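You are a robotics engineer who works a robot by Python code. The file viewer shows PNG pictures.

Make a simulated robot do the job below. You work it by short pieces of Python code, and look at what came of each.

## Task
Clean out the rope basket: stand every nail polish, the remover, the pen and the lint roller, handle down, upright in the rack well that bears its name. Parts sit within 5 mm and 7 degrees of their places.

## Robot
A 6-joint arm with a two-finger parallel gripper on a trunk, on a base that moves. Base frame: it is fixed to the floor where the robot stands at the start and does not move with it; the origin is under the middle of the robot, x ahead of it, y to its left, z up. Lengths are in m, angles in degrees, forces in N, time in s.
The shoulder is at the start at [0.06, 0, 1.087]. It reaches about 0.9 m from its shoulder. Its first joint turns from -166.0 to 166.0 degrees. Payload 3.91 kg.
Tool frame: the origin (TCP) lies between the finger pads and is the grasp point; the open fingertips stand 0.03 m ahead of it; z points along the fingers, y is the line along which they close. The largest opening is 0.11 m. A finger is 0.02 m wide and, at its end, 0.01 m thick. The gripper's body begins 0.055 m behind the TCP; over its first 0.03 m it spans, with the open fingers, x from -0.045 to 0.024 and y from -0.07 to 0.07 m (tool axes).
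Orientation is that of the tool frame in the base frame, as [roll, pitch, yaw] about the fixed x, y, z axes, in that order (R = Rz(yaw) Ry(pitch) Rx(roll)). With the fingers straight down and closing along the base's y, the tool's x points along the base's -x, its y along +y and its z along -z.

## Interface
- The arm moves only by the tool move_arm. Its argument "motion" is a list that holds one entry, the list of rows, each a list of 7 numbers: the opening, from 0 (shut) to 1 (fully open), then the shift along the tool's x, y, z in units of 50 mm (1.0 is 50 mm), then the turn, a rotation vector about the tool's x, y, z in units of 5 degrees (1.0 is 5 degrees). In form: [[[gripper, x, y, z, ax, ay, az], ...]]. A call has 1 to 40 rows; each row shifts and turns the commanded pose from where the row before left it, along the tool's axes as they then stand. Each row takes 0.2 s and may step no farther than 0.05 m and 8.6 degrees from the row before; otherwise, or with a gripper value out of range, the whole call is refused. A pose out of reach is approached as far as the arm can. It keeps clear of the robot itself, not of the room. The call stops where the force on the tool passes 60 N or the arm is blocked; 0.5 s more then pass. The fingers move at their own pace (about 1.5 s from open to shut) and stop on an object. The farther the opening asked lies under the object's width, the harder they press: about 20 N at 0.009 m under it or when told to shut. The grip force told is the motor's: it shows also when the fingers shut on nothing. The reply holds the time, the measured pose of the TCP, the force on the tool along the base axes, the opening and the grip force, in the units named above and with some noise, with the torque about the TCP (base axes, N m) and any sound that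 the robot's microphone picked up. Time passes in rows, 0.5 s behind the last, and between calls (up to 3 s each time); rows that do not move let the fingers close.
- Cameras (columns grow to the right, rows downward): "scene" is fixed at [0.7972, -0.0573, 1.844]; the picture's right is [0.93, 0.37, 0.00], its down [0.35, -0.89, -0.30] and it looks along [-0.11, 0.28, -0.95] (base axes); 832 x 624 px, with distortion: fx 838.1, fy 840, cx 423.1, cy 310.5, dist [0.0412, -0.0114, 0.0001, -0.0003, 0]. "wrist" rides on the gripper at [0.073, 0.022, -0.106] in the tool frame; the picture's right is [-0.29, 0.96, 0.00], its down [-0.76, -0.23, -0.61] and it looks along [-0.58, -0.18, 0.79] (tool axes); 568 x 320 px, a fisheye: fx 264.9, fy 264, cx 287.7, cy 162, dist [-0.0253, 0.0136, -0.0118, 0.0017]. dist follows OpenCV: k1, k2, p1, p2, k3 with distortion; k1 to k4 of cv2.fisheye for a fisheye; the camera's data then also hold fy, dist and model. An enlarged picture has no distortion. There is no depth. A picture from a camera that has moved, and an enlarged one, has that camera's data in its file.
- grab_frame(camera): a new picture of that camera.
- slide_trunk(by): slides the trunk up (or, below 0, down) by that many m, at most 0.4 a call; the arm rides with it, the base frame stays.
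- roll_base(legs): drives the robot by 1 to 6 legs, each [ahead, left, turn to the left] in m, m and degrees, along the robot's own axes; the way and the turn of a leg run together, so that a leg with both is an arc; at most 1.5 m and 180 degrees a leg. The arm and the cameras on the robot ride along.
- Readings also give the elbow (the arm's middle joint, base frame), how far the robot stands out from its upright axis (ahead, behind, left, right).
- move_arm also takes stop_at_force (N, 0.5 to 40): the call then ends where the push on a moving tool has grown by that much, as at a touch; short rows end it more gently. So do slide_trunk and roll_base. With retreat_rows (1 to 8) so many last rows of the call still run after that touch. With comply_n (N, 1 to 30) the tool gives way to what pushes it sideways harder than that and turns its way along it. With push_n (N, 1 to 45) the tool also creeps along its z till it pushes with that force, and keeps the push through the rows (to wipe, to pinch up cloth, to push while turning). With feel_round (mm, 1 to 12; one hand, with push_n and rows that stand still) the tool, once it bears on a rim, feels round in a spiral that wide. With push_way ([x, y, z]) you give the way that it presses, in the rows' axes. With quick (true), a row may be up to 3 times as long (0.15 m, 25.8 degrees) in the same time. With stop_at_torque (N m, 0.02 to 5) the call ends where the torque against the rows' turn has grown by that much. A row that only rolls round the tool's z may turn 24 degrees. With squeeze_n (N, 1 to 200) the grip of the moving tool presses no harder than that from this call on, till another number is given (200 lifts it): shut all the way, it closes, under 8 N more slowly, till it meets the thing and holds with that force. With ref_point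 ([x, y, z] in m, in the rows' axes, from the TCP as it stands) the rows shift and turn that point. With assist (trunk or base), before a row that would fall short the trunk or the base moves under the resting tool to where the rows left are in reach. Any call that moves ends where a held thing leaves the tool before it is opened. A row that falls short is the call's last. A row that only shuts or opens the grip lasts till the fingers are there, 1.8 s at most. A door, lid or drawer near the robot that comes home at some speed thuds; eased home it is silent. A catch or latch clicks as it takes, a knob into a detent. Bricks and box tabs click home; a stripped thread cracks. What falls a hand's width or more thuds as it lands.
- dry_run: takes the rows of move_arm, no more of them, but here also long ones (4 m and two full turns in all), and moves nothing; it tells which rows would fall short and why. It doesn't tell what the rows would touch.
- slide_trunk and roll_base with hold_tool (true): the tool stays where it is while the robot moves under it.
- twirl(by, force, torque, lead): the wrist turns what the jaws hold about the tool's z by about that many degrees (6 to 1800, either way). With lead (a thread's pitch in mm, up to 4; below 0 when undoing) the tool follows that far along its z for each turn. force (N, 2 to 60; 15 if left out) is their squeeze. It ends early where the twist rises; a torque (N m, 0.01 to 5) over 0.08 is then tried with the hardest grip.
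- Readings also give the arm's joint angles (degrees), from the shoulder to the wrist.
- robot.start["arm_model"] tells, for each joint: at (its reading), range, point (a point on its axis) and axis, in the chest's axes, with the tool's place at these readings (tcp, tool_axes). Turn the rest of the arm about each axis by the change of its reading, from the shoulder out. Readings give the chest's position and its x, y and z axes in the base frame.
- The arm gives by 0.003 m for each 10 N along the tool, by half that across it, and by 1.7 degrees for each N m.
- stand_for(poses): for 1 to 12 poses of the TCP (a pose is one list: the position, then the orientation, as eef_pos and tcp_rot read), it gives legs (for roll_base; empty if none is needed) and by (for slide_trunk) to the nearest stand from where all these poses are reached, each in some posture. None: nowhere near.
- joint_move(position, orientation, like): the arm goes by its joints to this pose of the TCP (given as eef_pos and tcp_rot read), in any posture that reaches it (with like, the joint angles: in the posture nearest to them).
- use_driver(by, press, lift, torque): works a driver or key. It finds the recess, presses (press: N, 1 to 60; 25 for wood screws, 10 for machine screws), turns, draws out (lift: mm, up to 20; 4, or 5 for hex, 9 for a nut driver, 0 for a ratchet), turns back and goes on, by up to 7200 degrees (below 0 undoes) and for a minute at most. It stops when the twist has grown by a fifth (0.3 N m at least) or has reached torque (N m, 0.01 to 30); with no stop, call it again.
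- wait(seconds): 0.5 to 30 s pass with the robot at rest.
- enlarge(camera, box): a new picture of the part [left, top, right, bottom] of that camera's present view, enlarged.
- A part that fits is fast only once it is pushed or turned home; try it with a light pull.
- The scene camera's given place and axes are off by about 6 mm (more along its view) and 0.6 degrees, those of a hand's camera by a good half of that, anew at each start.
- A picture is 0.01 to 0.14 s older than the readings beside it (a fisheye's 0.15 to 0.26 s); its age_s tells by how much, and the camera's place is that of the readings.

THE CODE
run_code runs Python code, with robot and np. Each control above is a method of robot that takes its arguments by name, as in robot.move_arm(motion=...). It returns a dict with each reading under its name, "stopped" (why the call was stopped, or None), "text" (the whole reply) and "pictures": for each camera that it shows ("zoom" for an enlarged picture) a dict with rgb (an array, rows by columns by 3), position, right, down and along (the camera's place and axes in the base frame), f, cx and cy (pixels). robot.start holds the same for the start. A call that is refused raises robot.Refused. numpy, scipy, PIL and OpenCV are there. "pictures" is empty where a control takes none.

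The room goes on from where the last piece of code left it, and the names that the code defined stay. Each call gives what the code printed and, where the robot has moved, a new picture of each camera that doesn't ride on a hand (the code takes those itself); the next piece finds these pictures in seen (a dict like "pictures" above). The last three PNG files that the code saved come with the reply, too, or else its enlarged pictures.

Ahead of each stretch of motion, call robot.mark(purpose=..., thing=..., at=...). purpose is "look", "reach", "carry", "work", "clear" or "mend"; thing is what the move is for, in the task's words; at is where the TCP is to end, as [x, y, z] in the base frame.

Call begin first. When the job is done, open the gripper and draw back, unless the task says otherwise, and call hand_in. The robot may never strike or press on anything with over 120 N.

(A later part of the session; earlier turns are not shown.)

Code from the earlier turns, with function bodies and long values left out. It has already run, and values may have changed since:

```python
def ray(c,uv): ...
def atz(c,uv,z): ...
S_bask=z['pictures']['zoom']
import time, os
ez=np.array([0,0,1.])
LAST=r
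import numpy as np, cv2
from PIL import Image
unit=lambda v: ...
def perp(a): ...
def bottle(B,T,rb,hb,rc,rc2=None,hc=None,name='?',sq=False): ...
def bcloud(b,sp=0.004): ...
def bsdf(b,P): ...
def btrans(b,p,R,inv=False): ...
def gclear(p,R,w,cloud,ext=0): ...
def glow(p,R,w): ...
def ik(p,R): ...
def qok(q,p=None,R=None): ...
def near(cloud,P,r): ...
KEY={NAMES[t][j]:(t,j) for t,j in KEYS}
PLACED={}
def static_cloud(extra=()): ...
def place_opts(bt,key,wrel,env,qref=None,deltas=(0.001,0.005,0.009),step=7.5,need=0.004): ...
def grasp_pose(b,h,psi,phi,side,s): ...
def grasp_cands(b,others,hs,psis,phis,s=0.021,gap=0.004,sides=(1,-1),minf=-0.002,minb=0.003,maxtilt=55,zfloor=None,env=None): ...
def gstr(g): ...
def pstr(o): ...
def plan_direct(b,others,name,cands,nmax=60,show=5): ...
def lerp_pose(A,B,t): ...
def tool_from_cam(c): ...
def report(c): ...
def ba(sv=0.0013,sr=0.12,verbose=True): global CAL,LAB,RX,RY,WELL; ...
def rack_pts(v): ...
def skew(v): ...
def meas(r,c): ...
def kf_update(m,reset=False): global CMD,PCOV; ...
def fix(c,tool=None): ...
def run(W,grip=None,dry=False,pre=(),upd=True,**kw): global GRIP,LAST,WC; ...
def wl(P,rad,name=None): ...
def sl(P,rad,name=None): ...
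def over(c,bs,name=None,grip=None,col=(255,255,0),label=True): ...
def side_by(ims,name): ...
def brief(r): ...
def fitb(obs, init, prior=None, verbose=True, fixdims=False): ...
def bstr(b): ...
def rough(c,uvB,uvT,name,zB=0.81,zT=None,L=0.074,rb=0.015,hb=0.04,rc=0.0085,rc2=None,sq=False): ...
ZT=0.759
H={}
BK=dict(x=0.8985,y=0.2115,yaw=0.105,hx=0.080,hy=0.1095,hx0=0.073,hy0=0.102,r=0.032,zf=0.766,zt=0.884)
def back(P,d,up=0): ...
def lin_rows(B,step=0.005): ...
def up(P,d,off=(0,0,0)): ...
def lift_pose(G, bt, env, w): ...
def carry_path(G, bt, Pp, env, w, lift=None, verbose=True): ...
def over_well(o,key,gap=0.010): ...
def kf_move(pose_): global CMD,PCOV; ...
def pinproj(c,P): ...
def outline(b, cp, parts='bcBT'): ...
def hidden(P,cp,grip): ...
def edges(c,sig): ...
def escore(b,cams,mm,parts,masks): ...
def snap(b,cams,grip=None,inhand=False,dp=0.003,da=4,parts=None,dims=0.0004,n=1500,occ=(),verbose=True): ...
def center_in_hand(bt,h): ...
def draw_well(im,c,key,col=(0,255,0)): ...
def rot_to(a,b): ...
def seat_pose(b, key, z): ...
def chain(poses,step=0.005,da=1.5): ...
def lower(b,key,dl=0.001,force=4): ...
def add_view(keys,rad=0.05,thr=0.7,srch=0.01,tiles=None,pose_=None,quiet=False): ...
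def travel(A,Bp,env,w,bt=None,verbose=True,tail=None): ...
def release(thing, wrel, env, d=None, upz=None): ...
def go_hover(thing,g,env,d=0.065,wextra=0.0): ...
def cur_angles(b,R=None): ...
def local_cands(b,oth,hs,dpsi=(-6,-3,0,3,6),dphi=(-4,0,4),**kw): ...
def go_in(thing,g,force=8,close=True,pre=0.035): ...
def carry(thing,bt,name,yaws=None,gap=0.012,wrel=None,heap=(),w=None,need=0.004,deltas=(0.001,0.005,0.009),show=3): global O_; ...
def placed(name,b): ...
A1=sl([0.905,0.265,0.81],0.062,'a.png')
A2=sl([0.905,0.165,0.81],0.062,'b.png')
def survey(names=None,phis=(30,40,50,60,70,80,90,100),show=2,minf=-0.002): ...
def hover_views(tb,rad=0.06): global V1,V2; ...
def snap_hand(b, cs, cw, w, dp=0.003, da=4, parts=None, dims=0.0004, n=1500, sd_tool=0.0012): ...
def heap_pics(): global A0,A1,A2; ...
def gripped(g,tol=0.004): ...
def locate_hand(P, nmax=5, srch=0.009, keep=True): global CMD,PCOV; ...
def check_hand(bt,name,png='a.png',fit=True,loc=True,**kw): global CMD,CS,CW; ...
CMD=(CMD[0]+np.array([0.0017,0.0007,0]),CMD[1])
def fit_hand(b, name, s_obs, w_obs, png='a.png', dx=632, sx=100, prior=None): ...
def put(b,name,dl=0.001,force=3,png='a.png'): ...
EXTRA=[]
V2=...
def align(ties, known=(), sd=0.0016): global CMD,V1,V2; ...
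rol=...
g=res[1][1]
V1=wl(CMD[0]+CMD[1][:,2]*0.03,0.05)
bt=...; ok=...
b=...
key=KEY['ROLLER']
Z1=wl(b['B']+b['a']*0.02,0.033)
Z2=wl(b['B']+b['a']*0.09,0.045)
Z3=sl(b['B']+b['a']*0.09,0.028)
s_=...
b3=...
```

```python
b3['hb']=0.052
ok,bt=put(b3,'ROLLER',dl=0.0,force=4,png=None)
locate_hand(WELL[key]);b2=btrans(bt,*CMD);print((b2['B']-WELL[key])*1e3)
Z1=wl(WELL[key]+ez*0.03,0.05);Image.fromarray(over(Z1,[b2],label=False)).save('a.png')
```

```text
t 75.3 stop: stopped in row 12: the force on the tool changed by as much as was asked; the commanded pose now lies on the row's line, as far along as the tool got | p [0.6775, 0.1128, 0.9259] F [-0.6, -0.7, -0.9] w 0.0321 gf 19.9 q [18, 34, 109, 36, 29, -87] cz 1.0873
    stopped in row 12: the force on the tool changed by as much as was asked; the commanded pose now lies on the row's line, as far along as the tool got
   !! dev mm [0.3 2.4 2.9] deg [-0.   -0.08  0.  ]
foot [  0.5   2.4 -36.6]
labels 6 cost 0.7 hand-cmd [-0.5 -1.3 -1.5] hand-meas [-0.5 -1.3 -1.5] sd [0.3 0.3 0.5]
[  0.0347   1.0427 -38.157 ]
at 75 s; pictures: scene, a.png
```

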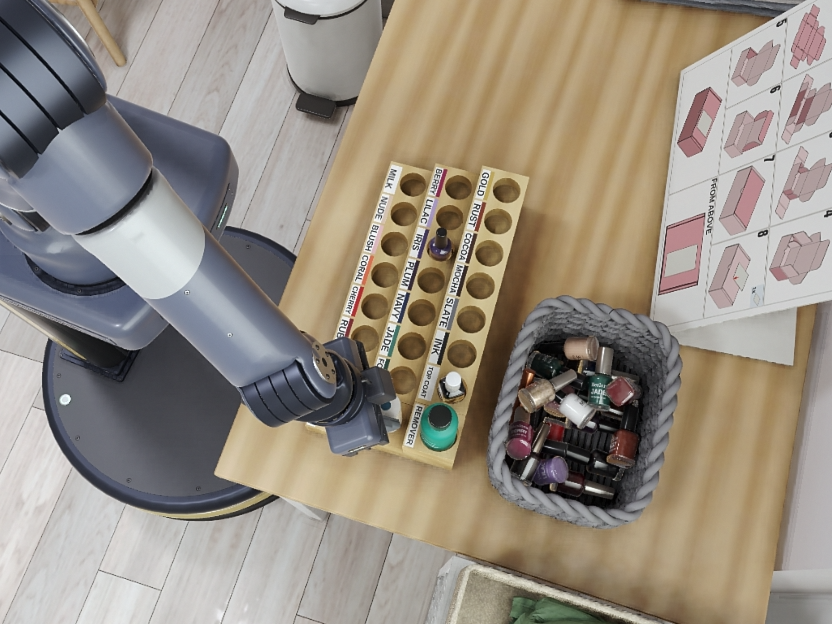

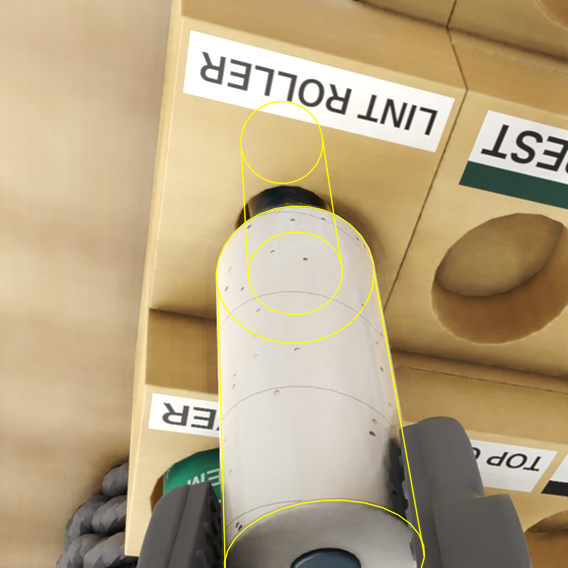

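```python
placed('ROLLER',b2);PLACED['ROLLER']['rc']=PLACED['ROLLER']['rc2']=0.019
def mono(name,obs,zB,zT,zs=0.003,L=0.076,sq=False,rb=0.0148,a=None,**kw):
    # obs from the scene camera only; first and last entry give the rough ends
    cen=lambda o:np.mean(np.array(o[2:],float),0)
    B=atz(obs[0][0],cen(obs[0]),zB);T=atz(obs[-1][0],cen(obs[-1]),zT)
    b=bottle(B,B+unit(T-B)*L,rb,0.038,0.0085,0.008,hc=0.041,name=name,sq=sq)
    pr=dict(z=((b['B']+b['a']*0.019)[2],zs),L=0.002);pr.update(kw)
    if a: pr['a']=a
    return fitb(obs,b,pr)
ZL=0.781
H['ink']=mono('ink',[(A2,'b0',(783,392),(738,478)),(A2,'c0',(568,287),(530,381)),(A2,'c1',(385,285))],ZL,ZL,a=0.03)
H['garnet']=mono('garnet',[(A2,'b0',(322,495)),(A2,'c0',(537,470),(518,556)),(A2,'c1',(718,524),(700,595))],ZL,ZL,a=0.03,sq=True)
H['plum']=mono('plum',[(A2,'b0',(425,75)),(A2,'c0',(632,78),(615,160)),(A2,'cs',(735,112),(700,178)),(A2,'c1',(800,160))],ZL,ZL,a=0.03,sq=True)
H['cherry']=mono('cherry',[(A2,'b0',(270,82),(412,122)),(A2,'bs',(288,200),(388,225)),(A2,'c1',(255,440))],ZL,ZL,a=0.03)
H['navy']=mono('navy',[(A1,'b0',(340,245)),(A1,'c0',(556,257),(548,330)),(A1,'c1',(728,297),(715,358))],ZL,ZL,a=0.03)
H['cocoa']=mono('cocoa',[(A1,'b0',(700,520)),(A1,'c1',(335,410))],ZL,ZL,a=0.03,sq=True)
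H['blush']=mono('blush',[(A1,'b0',(103,505),(245,555)),(A1,'c1',(290,190))],ZL+0.003,ZL,a=0.05)
H['mocha']=fitb([(A2,'b0',(115,470)),(A2,'c0',(190,282),(240,310)),(A2,'c1',(250,108),(312,135)),(V2,'c1',(232,186),(245,222)),(V2,'c0',(138,182),(140,215))],rough(A2,(115,470),(280,120),'mocha',0.81,0.83,sq=True))
H['coral']=fitb([(A2,'c1',(420,240),(403,332)),(A2,'cs',(290,210),(255,293)),(V2,'c1',(245,280),(275,268)),(A2,'b0',(25,215))],rough(A2,(25,215),(412,285),'coral',0.795,0.80),dict(L=0.001))
H['pen']=fitb([(A0,'c1',(258,166),(298,178)),(V2,'c1',(318,25),(345,82)),(A0,'bs',(215,320),(228,270))],bottle(atz(A0,(185,440),0.78),atz(A0,(277,172),0.82),0.008,0.08,0.008,name='pen'),dict(L=0.01,rb=0.0005))
H['lilac']=fitb([(A2,'b0',(365,322),(370,491)),(A2,'bs',(255,348),(240,505)),(V2,'b0',(182,290),(240,285))],H['lilac'],dict(L=0.001))
H['berry']=fitb([(A2,'b0',(28,272),(184,275)),(A2,'c0',(76,100),(176,105)),(V2,'c0',(135,70),(165,145)),(V2,'bs',(80,52),(120,185))],H['berry'],dict(L=0.001))
H['gold']['rb']=0.015
side_by([over(A0,list(H.values()))[:,130:760],over(V2,list(H.values()),label=False)],'a.png')
def survey(names=None,phis=(30,45,60,70,80,90,100),show=1,minf=-0.002,body=True):
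    out={}
    for nm in names or H:
        tb=H[nm];oth=[v for k,v in H.items() if k!=nm]+EXTRA
        hs=list(tb['L']-np.array([0.009,0.015,0.021]))+([0.03] if body else [])
        cs=grasp_cands(tb,oth,hs,range(-50,51,10),phis,s=0.021,gap=0.004,minf=minf)
        if cs: print(nm,len(cs),end=': ')
        out[nm]=plan_direct(tb,oth,nm.upper(),cs,show=show) if cs else []
    return out
SV=survey()
```

```text
ink B[0.976  0.1682 0.7812] T[0.8994 0.1691 0.7811] elev-0 L76.7 rb9.4 hb38.0 rc9.8/8.0 hc44.0 cost 8.2 sdB [1.  0.8 3. ] sda [0.7 1.7]
garnet B[0.9006 0.126  0.7809] T[0.9743 0.142  0.7808] elev-0 L75.4 rb14.8 hb38.0 rc8.4/7.0 hc39.8 cost 5.3 sdB [0.9 0.8 3. ] sda [0.7 1.7]
plum B[0.8932 0.2111 0.7809] T[0.9677 0.222  0.7807] elev-0 L75.3 rb14.8 hb38.0 rc8.2/6.3 hc40.0 cost 1.7 sdB [0.9 0.9 3. ] sda [0.6 1.7]
cherry B[0.8802 0.2004 0.7808] T[0.8856 0.1305 0.7811] elev0 L70.1 rb14.1 hb38.0 rc8.5/8.0 hc41.0 cost 23.4 sdB [0.7 1.3 3.1] sda [0.8 1.7]
navy B[0.8868 0.278  0.781 ] T[0.9616 0.2897 0.7809] elev-0 L75.8 rb14.8 hb38.0 rc7.2/6.2 hc42.2 cost 1.3 sdB [0.9 1.1 3. ] sda [0.7 1.6]
cocoa B[0.9693 0.2517 0.7807] T[0.8959 0.2462 0.7809] elev0 L73.6 rb14.8 hb38.0 rc8.5/8.0 hc41.0 cost 0.7 sdB [1.1 1.  3.1] sda [0.7 1.7]
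blush B[0.8743 0.2111 0.7842] T[0.8741 0.2858 0.7798] elev-3 L74.8 rb14.3 hb38.0 rc8.5/8.0 hc41.0 cost 0.3 sdB [0.6 1.2 3.2] sda [0.6 2.8]
mocha B[0.8589 0.1071 0.8333] T[0.8666 0.1806 0.8297] elev-3 L73.9 rb15.0 hb40.0 rc5.4/6.3 hc38.1 cost 7.4 sdB [0.6 1.1 4. ] sda [0.6 4.5]
coral B[0.8284 0.1528 0.7973] T[0.8996 0.1656 0.8123] elev12 L73.9 rb15.0 hb40.0 rc8.2/8.6 hc42.0 cost 5.5 sdB [ 1.1  2.6 12.5] sda [ 2.  10.1]
pen B[0.8409 0.1373 0.7751] T[0.8283 0.2376 0.8223] elev25 L111.5 rb8.0 hb80.0 rc8.0/7.5 hc82.0 cost 9.0 sdB [ 2.  21.4 41.7] sda [ 1.5 23.6]
lilac B[0.9009 0.1394 0.8144] T[0.8543 0.1179 0.7611] elev-46 L74.0 rb14.3 hb38.8 rc8.5/8.5 hc42.0 cost 8.4 sdB [1.  0.7 2. ] sda [11.2 52.4]
berry B[0.8446 0.1379 0.848 ] T[0.8318 0.2061 0.8223] elev-20 L74.0 rb14.1 hb36.4 rc8.9/8.5 hc36.6 cost 3.0 sdB [0.5 1.4 6.4] sda [1.1 9.8]
ink 2: 12.9 h56 psi0 phi90 side-1 tilt0 w28 fs15.0 fo-1.8 db4.8 q[1, 79, 38, 0, 63, -1] sc4.2 || yaw-30 dl1 df9.3 db9.5 wd0.30 q[-30, 74, 108, -120, 91, 1] sc12.1
at 75 s; pictures: a.png
```

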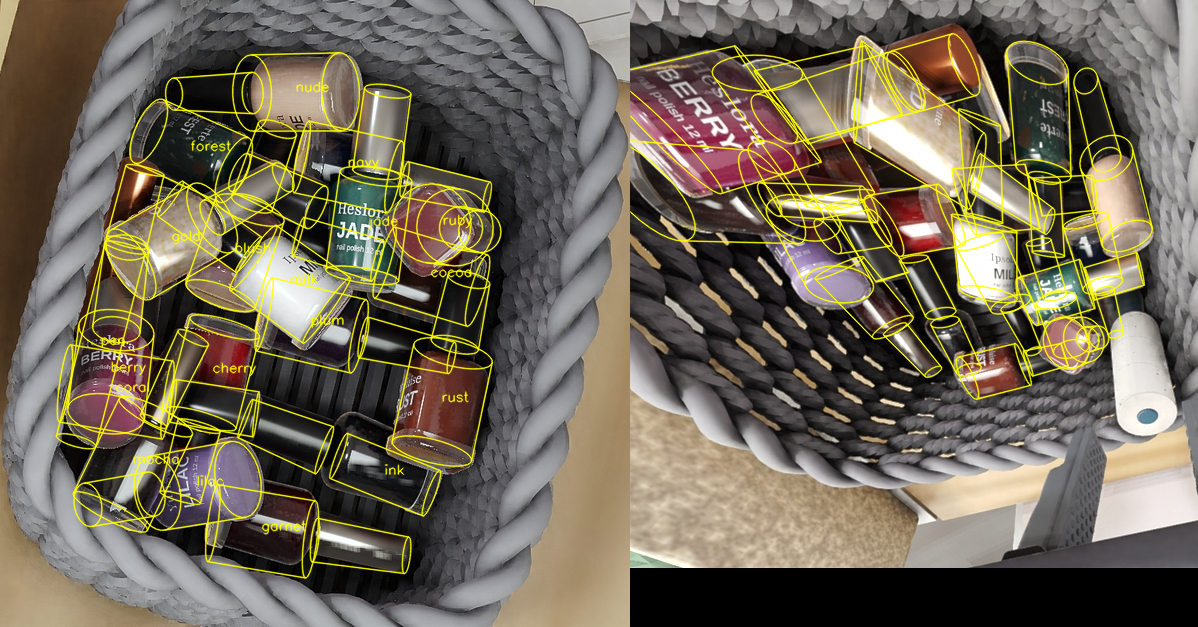

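```python
BK['zt']=0.887
H['ink']['rb']=0.015;H['ink']['sq']=True;H['ink']['B']=H['ink']['B']+np.array([0,0.005,0]);H['ink']['a']=unit(np.array([0.8994,0.1691,0.7811])-H['ink']['B'])
H['mocha']['rc']=0.008
def survey2(names,minf=-0.004,direct=True):
    out={}
    for nm in names:
        tb=H[nm];oth=[v for k,v in H.items() if k!=nm]+EXTRA;print('==',nm,'elev %.0f'%np.degrees(np.arcsin(tb['a'][2])))
        hs=list(tb['L']-np.array([0.009,0.015,0.021]))+[0.03,0.022,0.014,0.008]
        cs=grasp_cands(tb,oth,hs,range(-60,61,10),range(30,171,10),s=0.022,gap=0.003,minf=minf,minb=0.002);out[nm]=cs
        for lab,f in(('cap',lambda g:g['h']>0.045),('body',lambda g:g['h']<0.045)):
            c=[g for g in cs if f(g)]
            if c: print('  ',lab,len(c),gstr(c[0]),'| minphi',gstr(min(c,key=lambda g:g['phi']-g['sc'])))
        c=[g for g in cs if g['phi']<=110]
        if c and direct: print('   direct',end=' ');plan_direct(tb,oth,nm.upper(),c,show=1)
    return out
t=time.time();SV=survey2(['gold','milk','jade','rust','berry','ruby','lilac','nude','mocha','forest']);print(time.time()-t)
```

```text
== gold elev -13
   body 21 h22 psi-20 phi110 side1 tilt20 w36 fs3.1 fo-0.2 db10.3 q[3, 70, 50, 17, 72, -58] sc7.3 | minphi h22 psi-20 phi100 side1 tilt20 w36 fs2.0 fo-0.9 db15.0 q[0, 74, 42, 9, 82, -52] sc5.8
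   direct 0.8 h30 psi-20 phi100 side-1 tilt20 w36 fs6.9 fo-3.3 db15.0 q[0, 75, 40, 10, 83, 128] sc4.8 || yaw-40 dl9 df2.6 db5.1 wd0.49 q[-58, 87, 67, -88, 102, -27] sc1.7
== milk elev -8
   body 14 h22 psi20 phi110 side-1 tilt23 w37 fs15.0 fo-0.1 db13.7 q[4, 77, 40, 22, 73, 0] sc8.5 | minphi h22 psi10 phi90 side-1 tilt13 w37 fs15.0 fo-3.9 db13.1 q[-1, 66, 62, 11, 42, 10] sc4.2
   direct no direct plan of 13
== jade elev 2
   cap 4 h54 psi0 phi90 side1 tilt2 w24 fs15.0 fo-3.9 db2.3 q[-9, 75, 40, 2, 65, -93] sc-0.1 | minphi h54 psi0 phi90 side1 tilt2 w24 fs15.0 fo-3.9 db2.3 q[-9, 75, 40, 2, 65, -93] sc-0.1
   direct 8.1 h60 psi0 phi90 side-1 tilt2 w24 fs15.0 fo-3.9 db2.2 q[-9, 75, 40, 2, 65, 88] sc-0.2 || yaw-40 dl1 df7.6 db11.8 wd0.28 q[-39, 78, 108, -101, 91, 6] sc12.5
== rust elev -6
== berry elev -20
== ruby elev -60
   body 115 h8 psi-10 phi150 side1 tilt5 w36 fs12.4 fo4.6 db15.0 q[-5, 80, 26, 5, 76, -27] sc13.9 | minphi h8 psi10 phi140 side1 tilt11 w36 fs4.5 fo0.4 db13.9 q[-10, 82, 21, -10, 81, -36] sc9.1
== lilac elev -46
   body 4 h8 psi-60 phi150 side1 tilt37 w35 fs7.4 fo-4.0 db10.2 q[-7, 86, 25, -33, 87, -141] sc3.4 | minphi h8 psi-60 phi150 side1 tilt37 w35 fs7.4 fo-4.0 db10.2 q[-7, 86, 25, -33, 87, -141] sc3.4
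== nude elev -38
== mocha elev -3
   body 2 h14 psi-20 phi70 side1 tilt30 w36 fs1.2 fo-0.9 db14.7 q[-2, 81, 30, -20, 92, -83] sc5.1 | minphi h14 psi-20 phi70 side1 tilt30 w36 fs1.2 fo-0.9 db14.7 q[-2, 81, 30, -20, 92, -83] sc5.1
   direct no direct plan of 2
== forest elev 22
11.225786685943604
at 75 s; pictures: none, as the robot has not moved
```

```python
src=r'''
def lay_pose(bt,C,th,rl,pitch=0):
    # bottle lying with its body's middle over C, cap toward heading th
    a=bt['a'];y=unit(np.array([0,1.,0])-a*a[1]);n=np.cross(a,y);n=n if n[2]>0 else -n     # n: tool direction that points down
    aw=np.array([np.cos(th)*np.cos(pitch),np.sin(th)*np.cos(pitch),np.sin(pitch)]);nw=unit(-ez+aw*aw[2])
    R=np.array([aw,nw,np.cross(aw,nw)]).T@np.array([a,n,np.cross(a,n)])
    return np.array([C[0],C[1],ZT+rl])-R@(bt['B']+a*0.02),R
def lay_opts(bt,name,qa,rl,w,show=3,phis=(50,60,70),h2=None):
    env=static_cloud(EXTRA);key=KEY[name];side=1 if bt['a'][0]<0 else -1;out=[];h2=bt['L']-0.014 if h2 is None else h2;PL={}
    for phi in phis:
        b0=dict(bt);b0['B']=np.zeros(3);b0['a']=np.array([1.,0,0]);p,R=grasp_pose(b0,h2,0,phi,side,0.0225)
        PL[phi]=place_opts(btrans(b0,p,R,True),key,0.025,env,step=15,deltas=(0.001,0.005))
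    for C in[(0.81,0.40),(0.85,0.40),(0.81,0.44),(0.86,0.45),(0.82,0.49),(0.83,0.55),(0.72,0.54),(0.64,0.53)]:
        e=near(env,(C[0],C[1],0.85),0.35)
        for th in np.radians(np.arange(-180,180,15)):
            P1=lay_pose(bt,C,th,rl);q1=ik(*P1)
            if not qok(q1,*P1) or glow(*P1,w)[1]<ZT+0.006: continue
            b1=btrans(bt,*P1)
            if bsdf(b1,near(e,b1['B'],0.15)).min(initial=1)<0.018: continue
            c1=min(min(gclear(*P1,w,e)),min(gclear(*up(P1,0.05),w,e)))
            if c1<0.008: continue
            for phi in phis:
                P2=grasp_pose(b1,h2,0,phi,side,0.0225);q2=ik(*P2)
                if not PL[phi] or not qok(q2,*P2) or not qok(ik(*lerp_pose(P1,P2,0.5))) or np.abs(q1-q2).max()>120: continue
                c2=min(gclear(*P2,w,e))
                if c2<0.008: continue
                o=max(PL[phi],key=lambda o:o['sc']-np.abs(o['q']-q2).max()*0.025)
                sc=min(c1,c2,0.012)*500+o['sc']-(np.abs(q1-qa).max()+np.abs(q1-q2).max()+np.abs(o['q']-q2).max())*0.025-(np.hypot(C[0]-0.9,C[1]-0.2)+np.linalg.norm(WELL[key][:2]-C))*5
                out.append(dict(sc=sc,C=C,th=th,P1=P1,P2=P2,phi=phi,side=side,h2=h2,o=o,q1=q1,q2=q2,rl=rl))
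    out.sort(key=lambda x:-x['sc'])
    for x in out[:show]: print('lay %.1f'%x['sc'],x['C'],round(np.degrees(x['th'])),np.round(x['q1']),'phi2',x['phi'],np.round(x['q2']),pstr(x['o']))
    if not out: print('no lay')
    return out
def flat_psis(b,u):
    # psi values at which the fingers close along a face normal
    n,m=perp(b['a']);u=unit(u-b['a']*(u@b['a']));p=np.degrees(np.arctan2(u@n,u@m))
    return [((p+90*k+180)%360)-180 for k in range(4)]
def face_normal(b,c,uv1,uv2,h=0):
    # from two corners of one edge of the foot
    P0=b['B']+b['a']*h;pts=[c['position']+d*((P0-c['position'])@b['a'])/(d@b['a']) for d in ray(c,[uv1,uv2])]
    print('edge %.1f'%(np.linalg.norm(pts[0]-pts[1])*1e3));return unit(pts[0]-pts[1])
'''
open('lay.py','w').write(src);exec(src)
H['ruby']=fitb([(A1,'b0',(598,396)),(A1,'b1',(675,398)),(A1,'c1',(708,400))],H['ruby'],dict(hb=0.001,L=0.002,z=(0.823,0.003)))
tb=H['ruby'];u=face_normal(tb,A1,(525,425),(565,478));u2=face_normal(tb,A1,(612,303),(690,385));print(flat_psis(tb,u),flat_psis(tb,u2))
oth=[v for k,v in H.items() if k!='ruby']
tq=dict(tb);tq['rb']=0.0135
for ps in flat_psis(tb,u2):
    cs=grasp_cands(tq,oth,[0.008,0.012,0.016],[ps-8,ps,ps+8],range(120,171,10),s=0.021,gap=0.004,minf=-0.003,sides=(-1,))
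    print(round(ps),len(cs))
    for g in cs[:3]: print('  ',gstr(g))
```

```text
ruby B[0.9356 0.251  0.8369] T[0.9641 0.276  0.7779] elev-57 L70.1 rb15.0 hb33.0 rc8.5/8.5 hc42.0 cost 2.1 sdB [1.  1.1 3. ] sda [0.7 1.2]
edge 12.3
edge 20.8
[np.float64(-76.00148417873405), np.float64(13.998515821265954), np.float64(103.99851582126598), np.float64(-166.00148417873402)] [np.float64(-69.96919979599348), np.float64(20.03080020400654), np.float64(110.03080020400654), np.float64(-159.96919979599346)]
-70 0
20 0
110 0
-160 0
at 75 s; pictures: none, as the robot has not moved
```

```python
st=static_cloud();oc=np.vstack([bcloud(o) for o in oth]).astype('f4')
for ps in(17,-73,107):
  for phi in(130,140,150,160,170):
    for side in(1,-1):
        p,R=grasp_pose(tq,0.01,ps,phi,side,0.021);q=ik(p,R)
        print(ps,phi,side,'tilt %.0f'%np.degrees(np.arccos(-R[2,2])),None if q is None else np.round(q),np.round(np.array(gclear(p,R,0.034,st,0.08)+gclear(p,R,0.034,oc,0.08))*1e3,1))
```

```text
17 130 1 tilt 20 [-13.  87.  15. -19.  86. -39.] [ 1.2 -1.2 -4.8 15. ]
17 130 -1 tilt 20 [-13.  87.  15. -19.  86. 141.] [ 1.2 -1.2 -4.8 15. ]
17 140 1 tilt 12 [-11.  78.  32. -13.  70. -40.] [ 6.1  5.  -4.8 15. ]
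17 140 -1 tilt 12 [-11.  78.  32. -13.  70. 140.] [ 6.1  5.  -4.8 15. ]
17 150 1 tilt 9 [ -8.  73.  43.  -6.  57. -45.] [ 7.4 15.  -4.8 15. ]
17 150 -1 tilt 9 [ -8.  73.  43.  -6.  57. 135.] [ 7.4 15.  -4.8 15. ]
17 160 1 tilt 15 [ -5.  69.  51.   5.  45. -55.] [ 7.  15.  -4.8 15. ]
17 160 -1 tilt 15 [ -5.  69.  51.   5.  45. 125.] [ 7.  15.  -4.8 15. ]
17 170 1 tilt 23 [ -2.  67.  58.  21.  37. -70.] [ 6.3  3.  -4.8 15. ]
17 170 -1 tilt 23 [ -2.  67.  58.  21.  37. 110.] [ 6.3 15.  -4.8 15. ]
-73 130 1 tilt 49 None [ -4.4 -13.1  -4.7  15. ]
-73 130 -1 tilt 49 None [ -4.4 -13.1  -4.7  15. ]
-73 140 1 tilt 42 None [  4.  -10.   -4.7  15. ]
-73 140 -1 tilt 42 None [ 4.  -7.6 -4.7 15. ]
-73 150 1 tilt 36 [ 5. 86. 22. 36. 82. 10.] [11.4  2.5 -4.7 15. ]
-73 150 -1 tilt 36 [   5.   86.   22.   36.   82. -170.] [11.4 -8.4 -4.7 15. ]
-73 160 1 tilt 32 [ 4. 77. 40. 36. 64.  5.] [12.4 15.  -4.7 15. ]
-73 160 -1 tilt 32 [   4.   77.   40.   36.   64. -175.] [12.4  0.8 -4.7 15. ]
-73 170 1 tilt 31 [ 3. 71. 52. 38. 48.  2.] [11.4 15.  -4.7 15. ]
-73 170 -1 tilt 31 [   3.   71.   52.   38.   48. -178.] [11.4 15.  -4.7 15. ]
107 130 1 tilt 65 [ -14.   71.   80. -142.   41.   16.] [ 13.5 -27.5  -4.7  -4.5]
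107 130 -1 tilt 65 [ -14.   71.   80. -142.   41. -164.] [ 13.5 -27.5  -4.7  -4.5]
107 140 1 tilt 57 [ -11.   68.   81. -149.   28.   20.] [ 12.1 -23.2  -4.7  -3.6]
107 140 -1 tilt 57 [ -11.   68.   81. -149.   28. -160.] [ 12.1 -23.2  -4.7  -3.6]
107 150 1 tilt 50 [  -8.   65.   79. -165.   14.   31.] [ 11.2 -12.7  -4.7  -1.9]
107 150 -1 tilt 50 [  -8.   65.   79. -165.   14. -149.] [ 11.2 -19.7  -4.7  -1.9]
107 160 1 tilt 43 [ -4.  64.  76. 112.   6. 111.] [11.2 -0.7 -4.7  2.6]
107 160 -1 tilt 43 [ -4.  64.  76. 112.   6. -69.] [ 11.2 -10.8  -4.7   2.6]
107 170 1 tilt 37 [ -2.  65.  70.  53.  18. 168.] [11.  14.2 -4.7 11.7]
107 170 -1 tilt 37 [ -2.  65.  70.  53.  18. -12.] [11.   2.8 -4.7 11.7]
at 75 s; pictures: none, as the robot has not moved
```

```python
for s__,h in((0.021,0.01),(0.022,0.008),(0.022,0.004)):
    p,R=grasp_pose(tq,h,17,150,-1,s__)
    print({k:round(gclear(p,R,0.034,bcloud(v).astype('f4'),0.08)[0]*1e3,1) for k,v in H.items()})
Z=sl(tb['B'],0.035);Image.fromarray(over(Z,[H['ruby'],H['jade'],H['rust']],grip=(p,R,0.034))).save('a.png')
```

```text
{'gold': 15.0, 'berry': 15.0, 'lilac': 15.0, 'rust': 8.4, 'ruby': 2.0, 'jade': -4.8, 'milk': 15.0, 'nude': 15.0, 'forest': 15.0, 'ink': 15.0, 'garnet': 15.0, 'plum': 15.0, 'cherry': 15.0, 'navy': 15.0, 'cocoa': 15.0, 'blush': 15.0, 'mocha': 15.0, 'coral': 15.0, 'pen': 15.0}
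{'gold': 15.0, 'berry': 15.0, 'lilac': 15.0, 'rust': 11.0, 'ruby': 2.0, 'jade': -3.8, 'milk': 15.0, 'nude': 15.0, 'forest': 15.0, 'ink': 15.0, 'garnet': 15.0, 'plum': 15.0, 'cherry': 15.0, 'navy': 15.0, 'cocoa': 15.0, 'blush': 15.0, 'mocha': 15.0, 'coral': 15.0, 'pen': 15.0}
{'gold': 15.0, 'berry': 15.0, 'lilac': 15.0, 'rust': 13.4, 'ruby': 2.0, 'jade': -1.8, 'milk': 15.0, 'nude': 15.0, 'forest': 15.0, 'ink': 15.0, 'garnet': 15.0, 'plum': 15.0, 'cherry': 15.0, 'navy': 15.0, 'cocoa': 15.0, 'blush': 15.0, 'mocha': 15.0, 'coral': 15.0, 'pen': 15.0}
at 75 s; pictures: a.png
```

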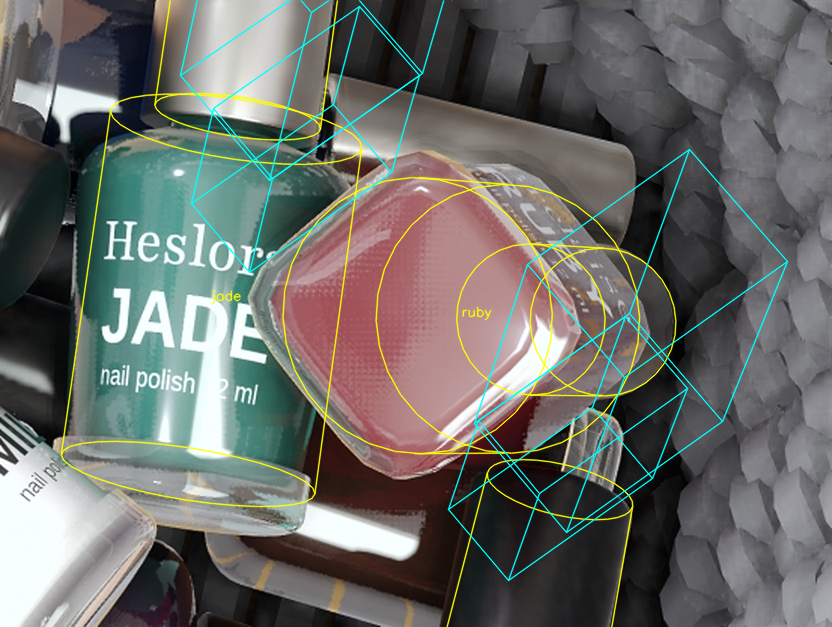

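```python
for v in H.values():
    if v['name']!='pen': v['hb']=min(v['hb'],0.036)
H['jade']=fitb([(A1,'c1',(461,112),(561,120)),(A1,'c0',(440,274),(541,285)),(A1,'b0',(387,478),(536,505))],H['jade'],dict(z=(0.809,0.001),a=0.03,hb=0.0001))
oth=[v for k,v in H.items() if k!='ruby']
cs=grasp_cands(tq,oth,[0.006,0.008],[12,17,22],[140,145,150],s=0.022,gap=0.004,minf=-0.004,sides=(-1,))
for g in cs[:3]: print(gstr(g))
g=cs[0];bt=btrans(tb,g['p'],g['R'],True);LO=lay_opts(bt,'RUBY',g['q'],0.0135,0.034)
ok=release('lint roller',0.043,static_cloud())
if ok: ok=go_hover('RUBY nail polish',g,static_cloud(list(H.values())),d=0.055)
if ok: hover_views(tb,0.05);Image.fromarray(sl(WELL[1,7]+ez*0.05,0.06)['rgb']).resize((555,418)).save('b.png')
```

```text
jade B[0.9208 0.2323 0.8084] T[0.9069 0.3055 0.8108] elev2 L74.5 rb14.0 hb36.0 rc9.5/9.4 hc41.7 cost 0.1 sdB [0.5 0.9 1.1] sda [0.6 1.7]
h6 psi12 phi140 side-1 tilt10 w35 fs6.9 fo-1.5 db12.7 q[-10, 79, 29, -10, 74, 141] sc7.2
h6 psi12 phi145 side-1 tilt7 w35 fs8.8 fo-1.9 db15.0 q[-9, 76, 35, -7, 67, 140] sc6.8
h6 psi12 phi150 side-1 tilt7 w35 fs9.9 fo-2.4 db15.0 q[-7, 73, 41, -4, 60, 137] sc6.2
lay 3.7 (0.72, 0.54) -15 [-58.  72.  78. -81.  48. -39.] phi2 60 [ -29.   88.   24.   20.   90. -141.] yaw-45 dl1 df5.6 db15.0 wd0.25 q[-41, 64, 122, -98, 61, 6] sc12.1
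lay 3.7 (0.83, 0.55) -45 [-51.  92.  26. -52.  76. -65.] phi2 70 [ -25.   95.    6.   19.   86. -113.] yaw45 dl1 df7.8 db15.0 wd0.22 q[35, 73, 123, 105, 73, -16] sc11.3
lay 3.5 (0.72, 0.54) -30 [-59.  76.  67. -64.  58. -45.] phi2 50 [ -24.   89.   28.   31.   90. -134.] yaw-135 dl1 df7.1 db10.6 wd0.48 q[-18, 64, 82, -21, 81, -15] sc12.5
draw back (0.035, 0.06) [ 5.2 15.  15.  15.  15. ]
t 77.4 stop: None | p [0.6659, 0.1044, 1.019] F [0.2, 0.0, -0.8] w 0.0435 gf 0.2 q [20, 20, 107, 25, 44, -75] cz 1.0874
    dev mm [-2.5 -0.   2.3] deg [0.01 0.01 0.04]
rows 24 clear finger 8.4@1.00 body 15.0@0.00 held 15.0@0.00 arm 138.3@1.00 badq 0
dry 24 every row is in reach
t 82.6 stop: None | p [0.9365, 0.2705, 0.9088] F [0.0, -0.8, -0.5] w 0.0353 gf 0.0 q [-11, 74, 28, -10, 79, 142] cz 1.087
    dev mm [0.1 3.4 0.9] deg [-0.07 -0.14  0.05]
at 83 s; pictures: scene, a.png, b.png
```

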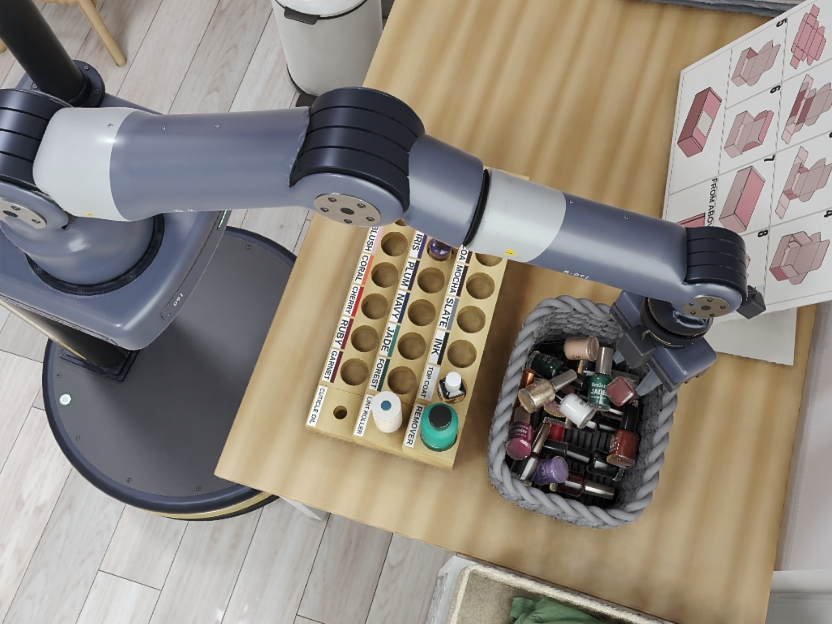

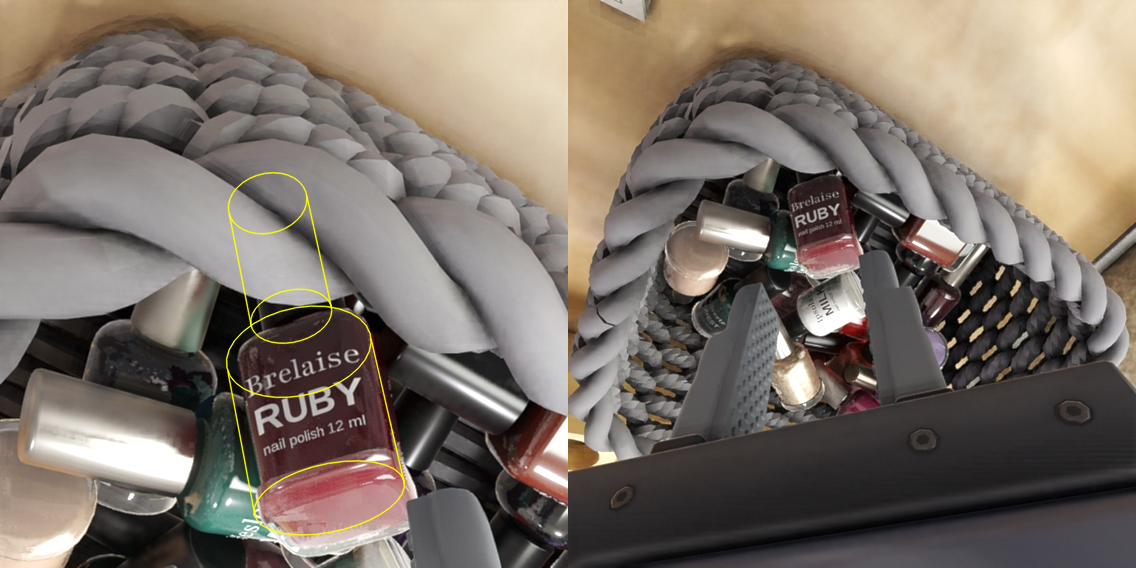

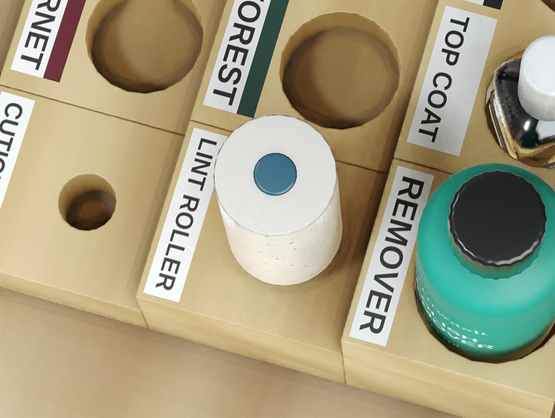

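```python
Zr=sl(WELL[1,7]+ez*0.05,0.06);top=atz(Zr,(276*1.5,174*1.5),WELL[1,7][2]+0.091);print('roller top off',(top-WELL[1,7])*1e3)
Z=sl(tb['B'],0.04,'b.png')
align([(A1,(511,108),V1,(25,415)),(A1,(490,283),V1,(188,452)),(A1,(598,396),V1,(338,506)),(fix(S_bask),(484,53),V2,(33,318)),(A1,(722,328),V1,(195,270))][:4])
H['ruby']=fitb([(A1,'b0',(598,396)),(A1,'b1',(675,398)),(V1,'b0',(338,506)),(V1,'c0',(255,328),(333,312))],H['ruby'],dict(hb=0.001,L=0.002));tb=H['ruby']
H['jade']=fitb([(A1,'c1',(461,112),(561,120)),(A1,'c0',(440,274),(541,285)),(A1,'b0',(387,478),(536,505)),(V1,'c1',(35,369),(20,462)),(V1,'c0',(196,412),(180,496))],H['jade'],dict(hb=0.0001))
u=face_normal(tb,V1,(262,487),(400,459));u2=face_normal(tb,A1,(612,303),(690,385));print(flat_psis(tb,u),flat_psis(tb,u2),cur_angles(tb))
side_by([over(Z,[tb,H['jade']],label=False)[:,100:700],over(V1,[tb,H['jade']],label=False)],'a.png')
```

```text
roller top off [ 0.7033  1.4378 91.    ]
hand shift [-2.2  1.4  0.2] res [-1.9 -2.1  1.3  0.6] before [-4.3 -4.7 -1.3 -1.5]
ruby B[0.9342 0.2507 0.8381] T[0.9595 0.2749 0.7773] elev-60 L70.1 rb15.0 hb33.2 rc8.3/8.5 hc43.7 cost 5.1 sdB [0.8 0.7 1.7] sda [1.  2.2]
jade B[0.9218 0.2343 0.8009] T[0.9072 0.3055 0.8096] elev7 L73.2 rb14.1 hb36.0 rc9.4/9.4 hc40.1 cost 2.6 sdB [0.5 1.  2.1] sda [0.6 2.2]
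edge 26.0
edge 20.6
[np.float64(-91.75531955267276), np.float64(-1.755319552672745), np.float64(88.24468044732726), np.float64(178.24468044732726)] [np.float64(-72.4061139019827), np.float64(17.593886098017293), np.float64(107.59388609801726), np.float64(-162.40611390198274)] (np.float64(12.44745356512559), np.float64(142.50704545225946), -1)
at 83 s; pictures: b.png, a.png
```

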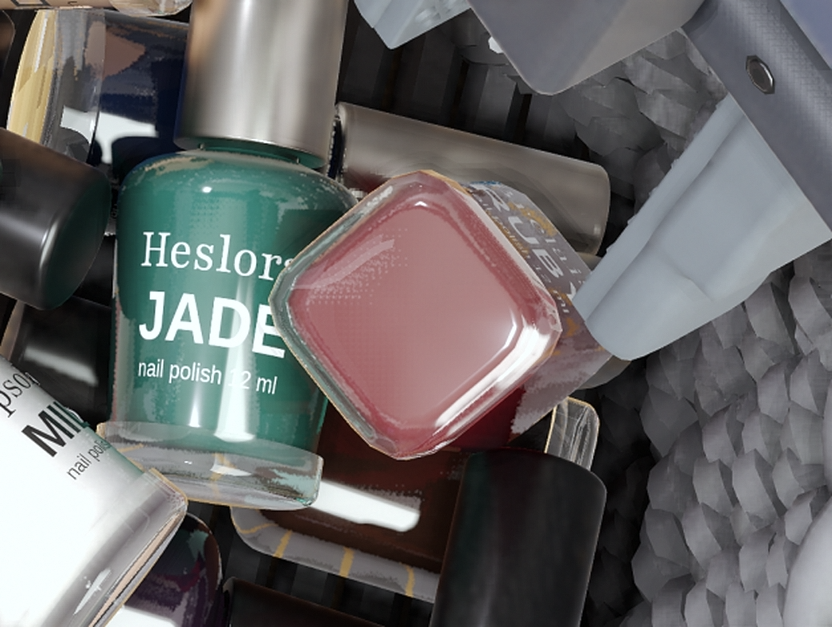

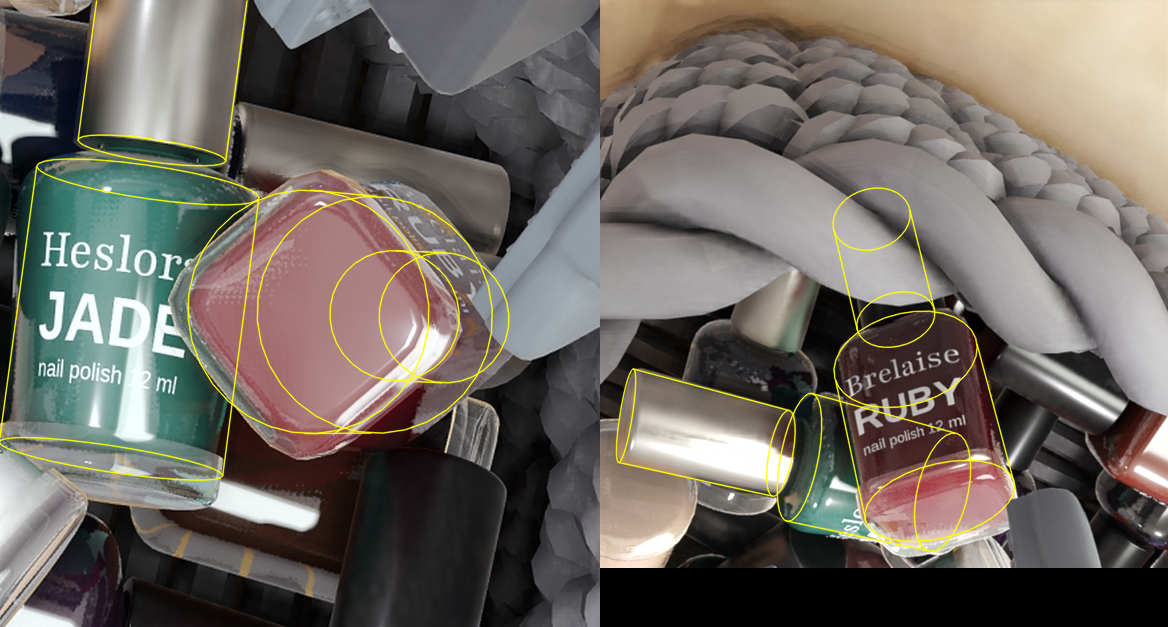

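```python
tq=dict(tb);tq['rb']=0.013;oth=[v for k,v in H.items() if k!='ruby']
cs=grasp_cands(tq,oth,[0.008],[15],[141,144],s=0.022,gap=0.0045,minf=-0.004,sides=(-1,))
for g in cs: print(gstr(g))
g=cs[0]
ok=go_in('RUBY nail polish',g,force=6) and gripped(g)
V=wl(CMD[0]+CMD[1][:,2]*0.04,0.05);Image.fromarray(over(V,[tb],label=False)).save('a.png')
bt=center_in_hand(btrans(tb,*CMD,inv=True),g['h']);LO=lay_opts(bt,'RUBY',ik(*CMD),0.0135,0.034,show=6,phis=(45,60,75))
```

```text
h8 psi15 phi144 side-1 tilt10 w35 fs7.4 fo0.7 db12.6 q[-10, 77, 33, -11, 69, 137] sc9.8
h8 psi15 phi141 side-1 tilt12 w35 fs6.8 fo0.5 db9.6 q[-10, 79, 29, -13, 74, 138] sc9.6
t 85.7 stop: stopped in row 12: the force on the tool changed by as much as was asked; the commanded pose now lies on the row's line, as far along as the tool got | p [0.9374, 0.256, 0.8568] F [0.6, 0.5, 1.0] w 0.0352 gf 0.1 q [-10, 76, 34, -11, 69, 136] cz 1.0869
    stopped in row 12: the force on the tool changed by as much as was asked; the commanded pose now lies on the row's line, as far along as the tool got
   !! dev mm [ 1.1 -2.   3.7] deg [ 0.14 -0.09  0.22]
lay 4.9 (0.72, 0.54) -30 [-60.  78.  66. -67.  62. -42.] phi2 45 [ -23.   93.   22.   34.   96. -133.] yaw-135 dl1 df7.1 db15.0 wd0.46 q[-18, 61, 85, -20, 76, -15] sc12.5
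lay 4.0 (0.83, 0.55) -45 [-52.  94.  24. -55.  79. -64.] phi2 75 [ -26.   92.   13.   14.   81. -112.] yaw45 dl1 df7.1 db15.0 wd0.22 q[37, 76, 121, 102, 78, -17] sc11.3
lay 3.8 (0.72, 0.54) -15 [-59.  74.  78. -84.  52. -35.] phi2 60 [ -29.   88.   24.   20.   90. -141.] yaw-45 dl1 df5.6 db15.0 wd0.25 q[-41, 64, 122, -98, 61, 6] sc12.1
lay 2.0 (0.72, 0.54) -15 [-59.  74.  78. -84.  52. -35.] phi2 75 [ -32.   78.   43.   12.   70. -138.] yaw45 dl1 df7.1 db15.0 wd0.22 q[37, 76, 121, 102, 78, -17] sc11.3
at 86 s; pictures: scene, a.png
```

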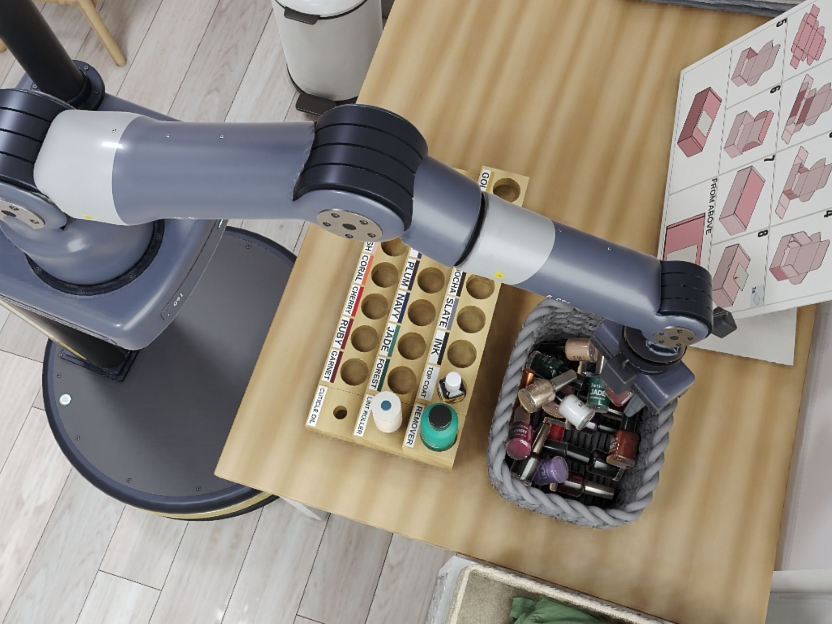

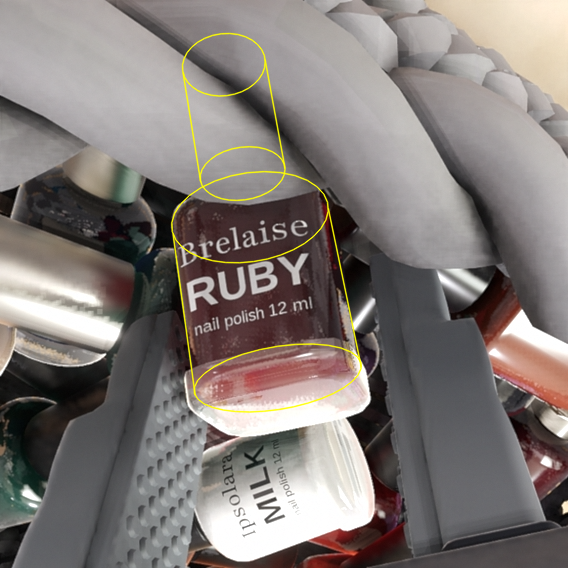

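```python
s_=open('lay.py').read()
s_=s_.replace("(0.72,0.54),(0.64,0.53)]","(0.72,0.53),(0.64,0.52),(0.78,0.52),(0.68,0.56),(0.76,0.57)]")
s_+=r'''
def carry_lay(thing,bt,x,gap=0.008):
    env=static_cloud(EXTRA);w=LAST['width']+0.001;Pp=up(x['P1'],gap+0.012)
    W,Q=carry_path(CMD,bt,Pp,env,w)
    if not run(W,dry=True): return False
    robot.mark(purpose='carry',thing=thing,at=x['P1'][0].tolist())
    return run(W+[up(Pp,-d) for d in(0.006,0.010,0.012,0.012)])
def look_held(bt,png='a.png'):
    global CS,CW
    b=btrans(bt,*CMD);M=b['B']+b['a']*b['L']*0.5;CS=sl(M,0.048);CW=wl(M,0.058)
    side_by([over(CS,[b],grip=CMD+(LAST['width']+0.001,),label=False)[:,100:732],over(CW,[b],label=False)],png);return b
'''
open('lay.py','w').write(s_);exec(s_)
run([CMD],0.0,upd=False);ok=gripped(g)
if ok:
    tb['B']=tb['B']-tb['a']*0.002;tb['L']=0.074
    bt=center_in_hand(btrans(tb,*CMD,inv=True),g['h']);H.pop('ruby')
    LO=lay_opts(bt,'RUBY',ik(*CMD),0.0135,0.034,show=4,phis=(45,55,65));X=LO[0]
    ok=carry_lay('RUBY nail polish',bt,X)
if ok: b=look_held(bt);heap_pics()
```

```text
t 86.3 stop: None | p [0.9373, 0.2563, 0.8567] F [0.1, 0.3, -0.5] w 0.0287 gf 19.9 q [-10, 76, 34, -11, 70, 136] cz 1.0869
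    mean force: [0.41, 0.07, 0.46]
    dev mm [-0.2  0.3 -0.1] deg [ 0.04  0.04 -0.1 ]
lay 8.1 (0.76, 0.57) 135 [-22.  98.  14.  48.  94.  58.] phi2 65 [-52.  78.  46. -28.  62. 111.] yaw-45 dl1 df6.6 db15.0 wd0.25 q[-43, 66, 121, -96, 66, 8] sc12.5
lay 7.8 (0.76, 0.57) 135 [-22.  98.  14.  48.  94.  58.] phi2 55 [-55.  81.  42. -38.  68. 118.] yaw75 dl1 df6.2 db15.0 wd0.32 q[29, 59, 112, 70, 58, 11] sc12.5
lay 7.3 (0.76, 0.57) 135 [-22.  98.  14.  48.  94.  58.] phi2 45 [-58.  86.  38. -46.  75. 123.] yaw75 dl1 df5.9 db15.0 wd0.32 q[24, 53, 114, 69, 48, 17] sc12.4
lay 5.1 (0.72, 0.53) -30 [-59.  77.  68. -68.  61. -41.] phi2 45 [ -22.   92.   22.   34.   96. -134.] yaw-120 dl1 df6.4 db15.0 wd0.44 q[-22, 59, 90, -28, 71, -20] sc12.5
rows 18 clear finger 8.7@0.00 body 15.0@0.00 held 2.4@0.00 arm 42.8@1.00 badq 0
dry 18 every row is in reach
t 90.8 stop: None | p [0.7842, 0.5485, 0.7953] F [0.6, 0.0, 0.2] w 0.0287 gf 19.8 q [-22, 97, 15, 48, 94, 58] cz 1.087
    dev mm [1.7 1.  0.6] deg [-0.07 -0.1  -0.2 ]
at 91 s; pictures: scene, a.png, b.png, c.png
```

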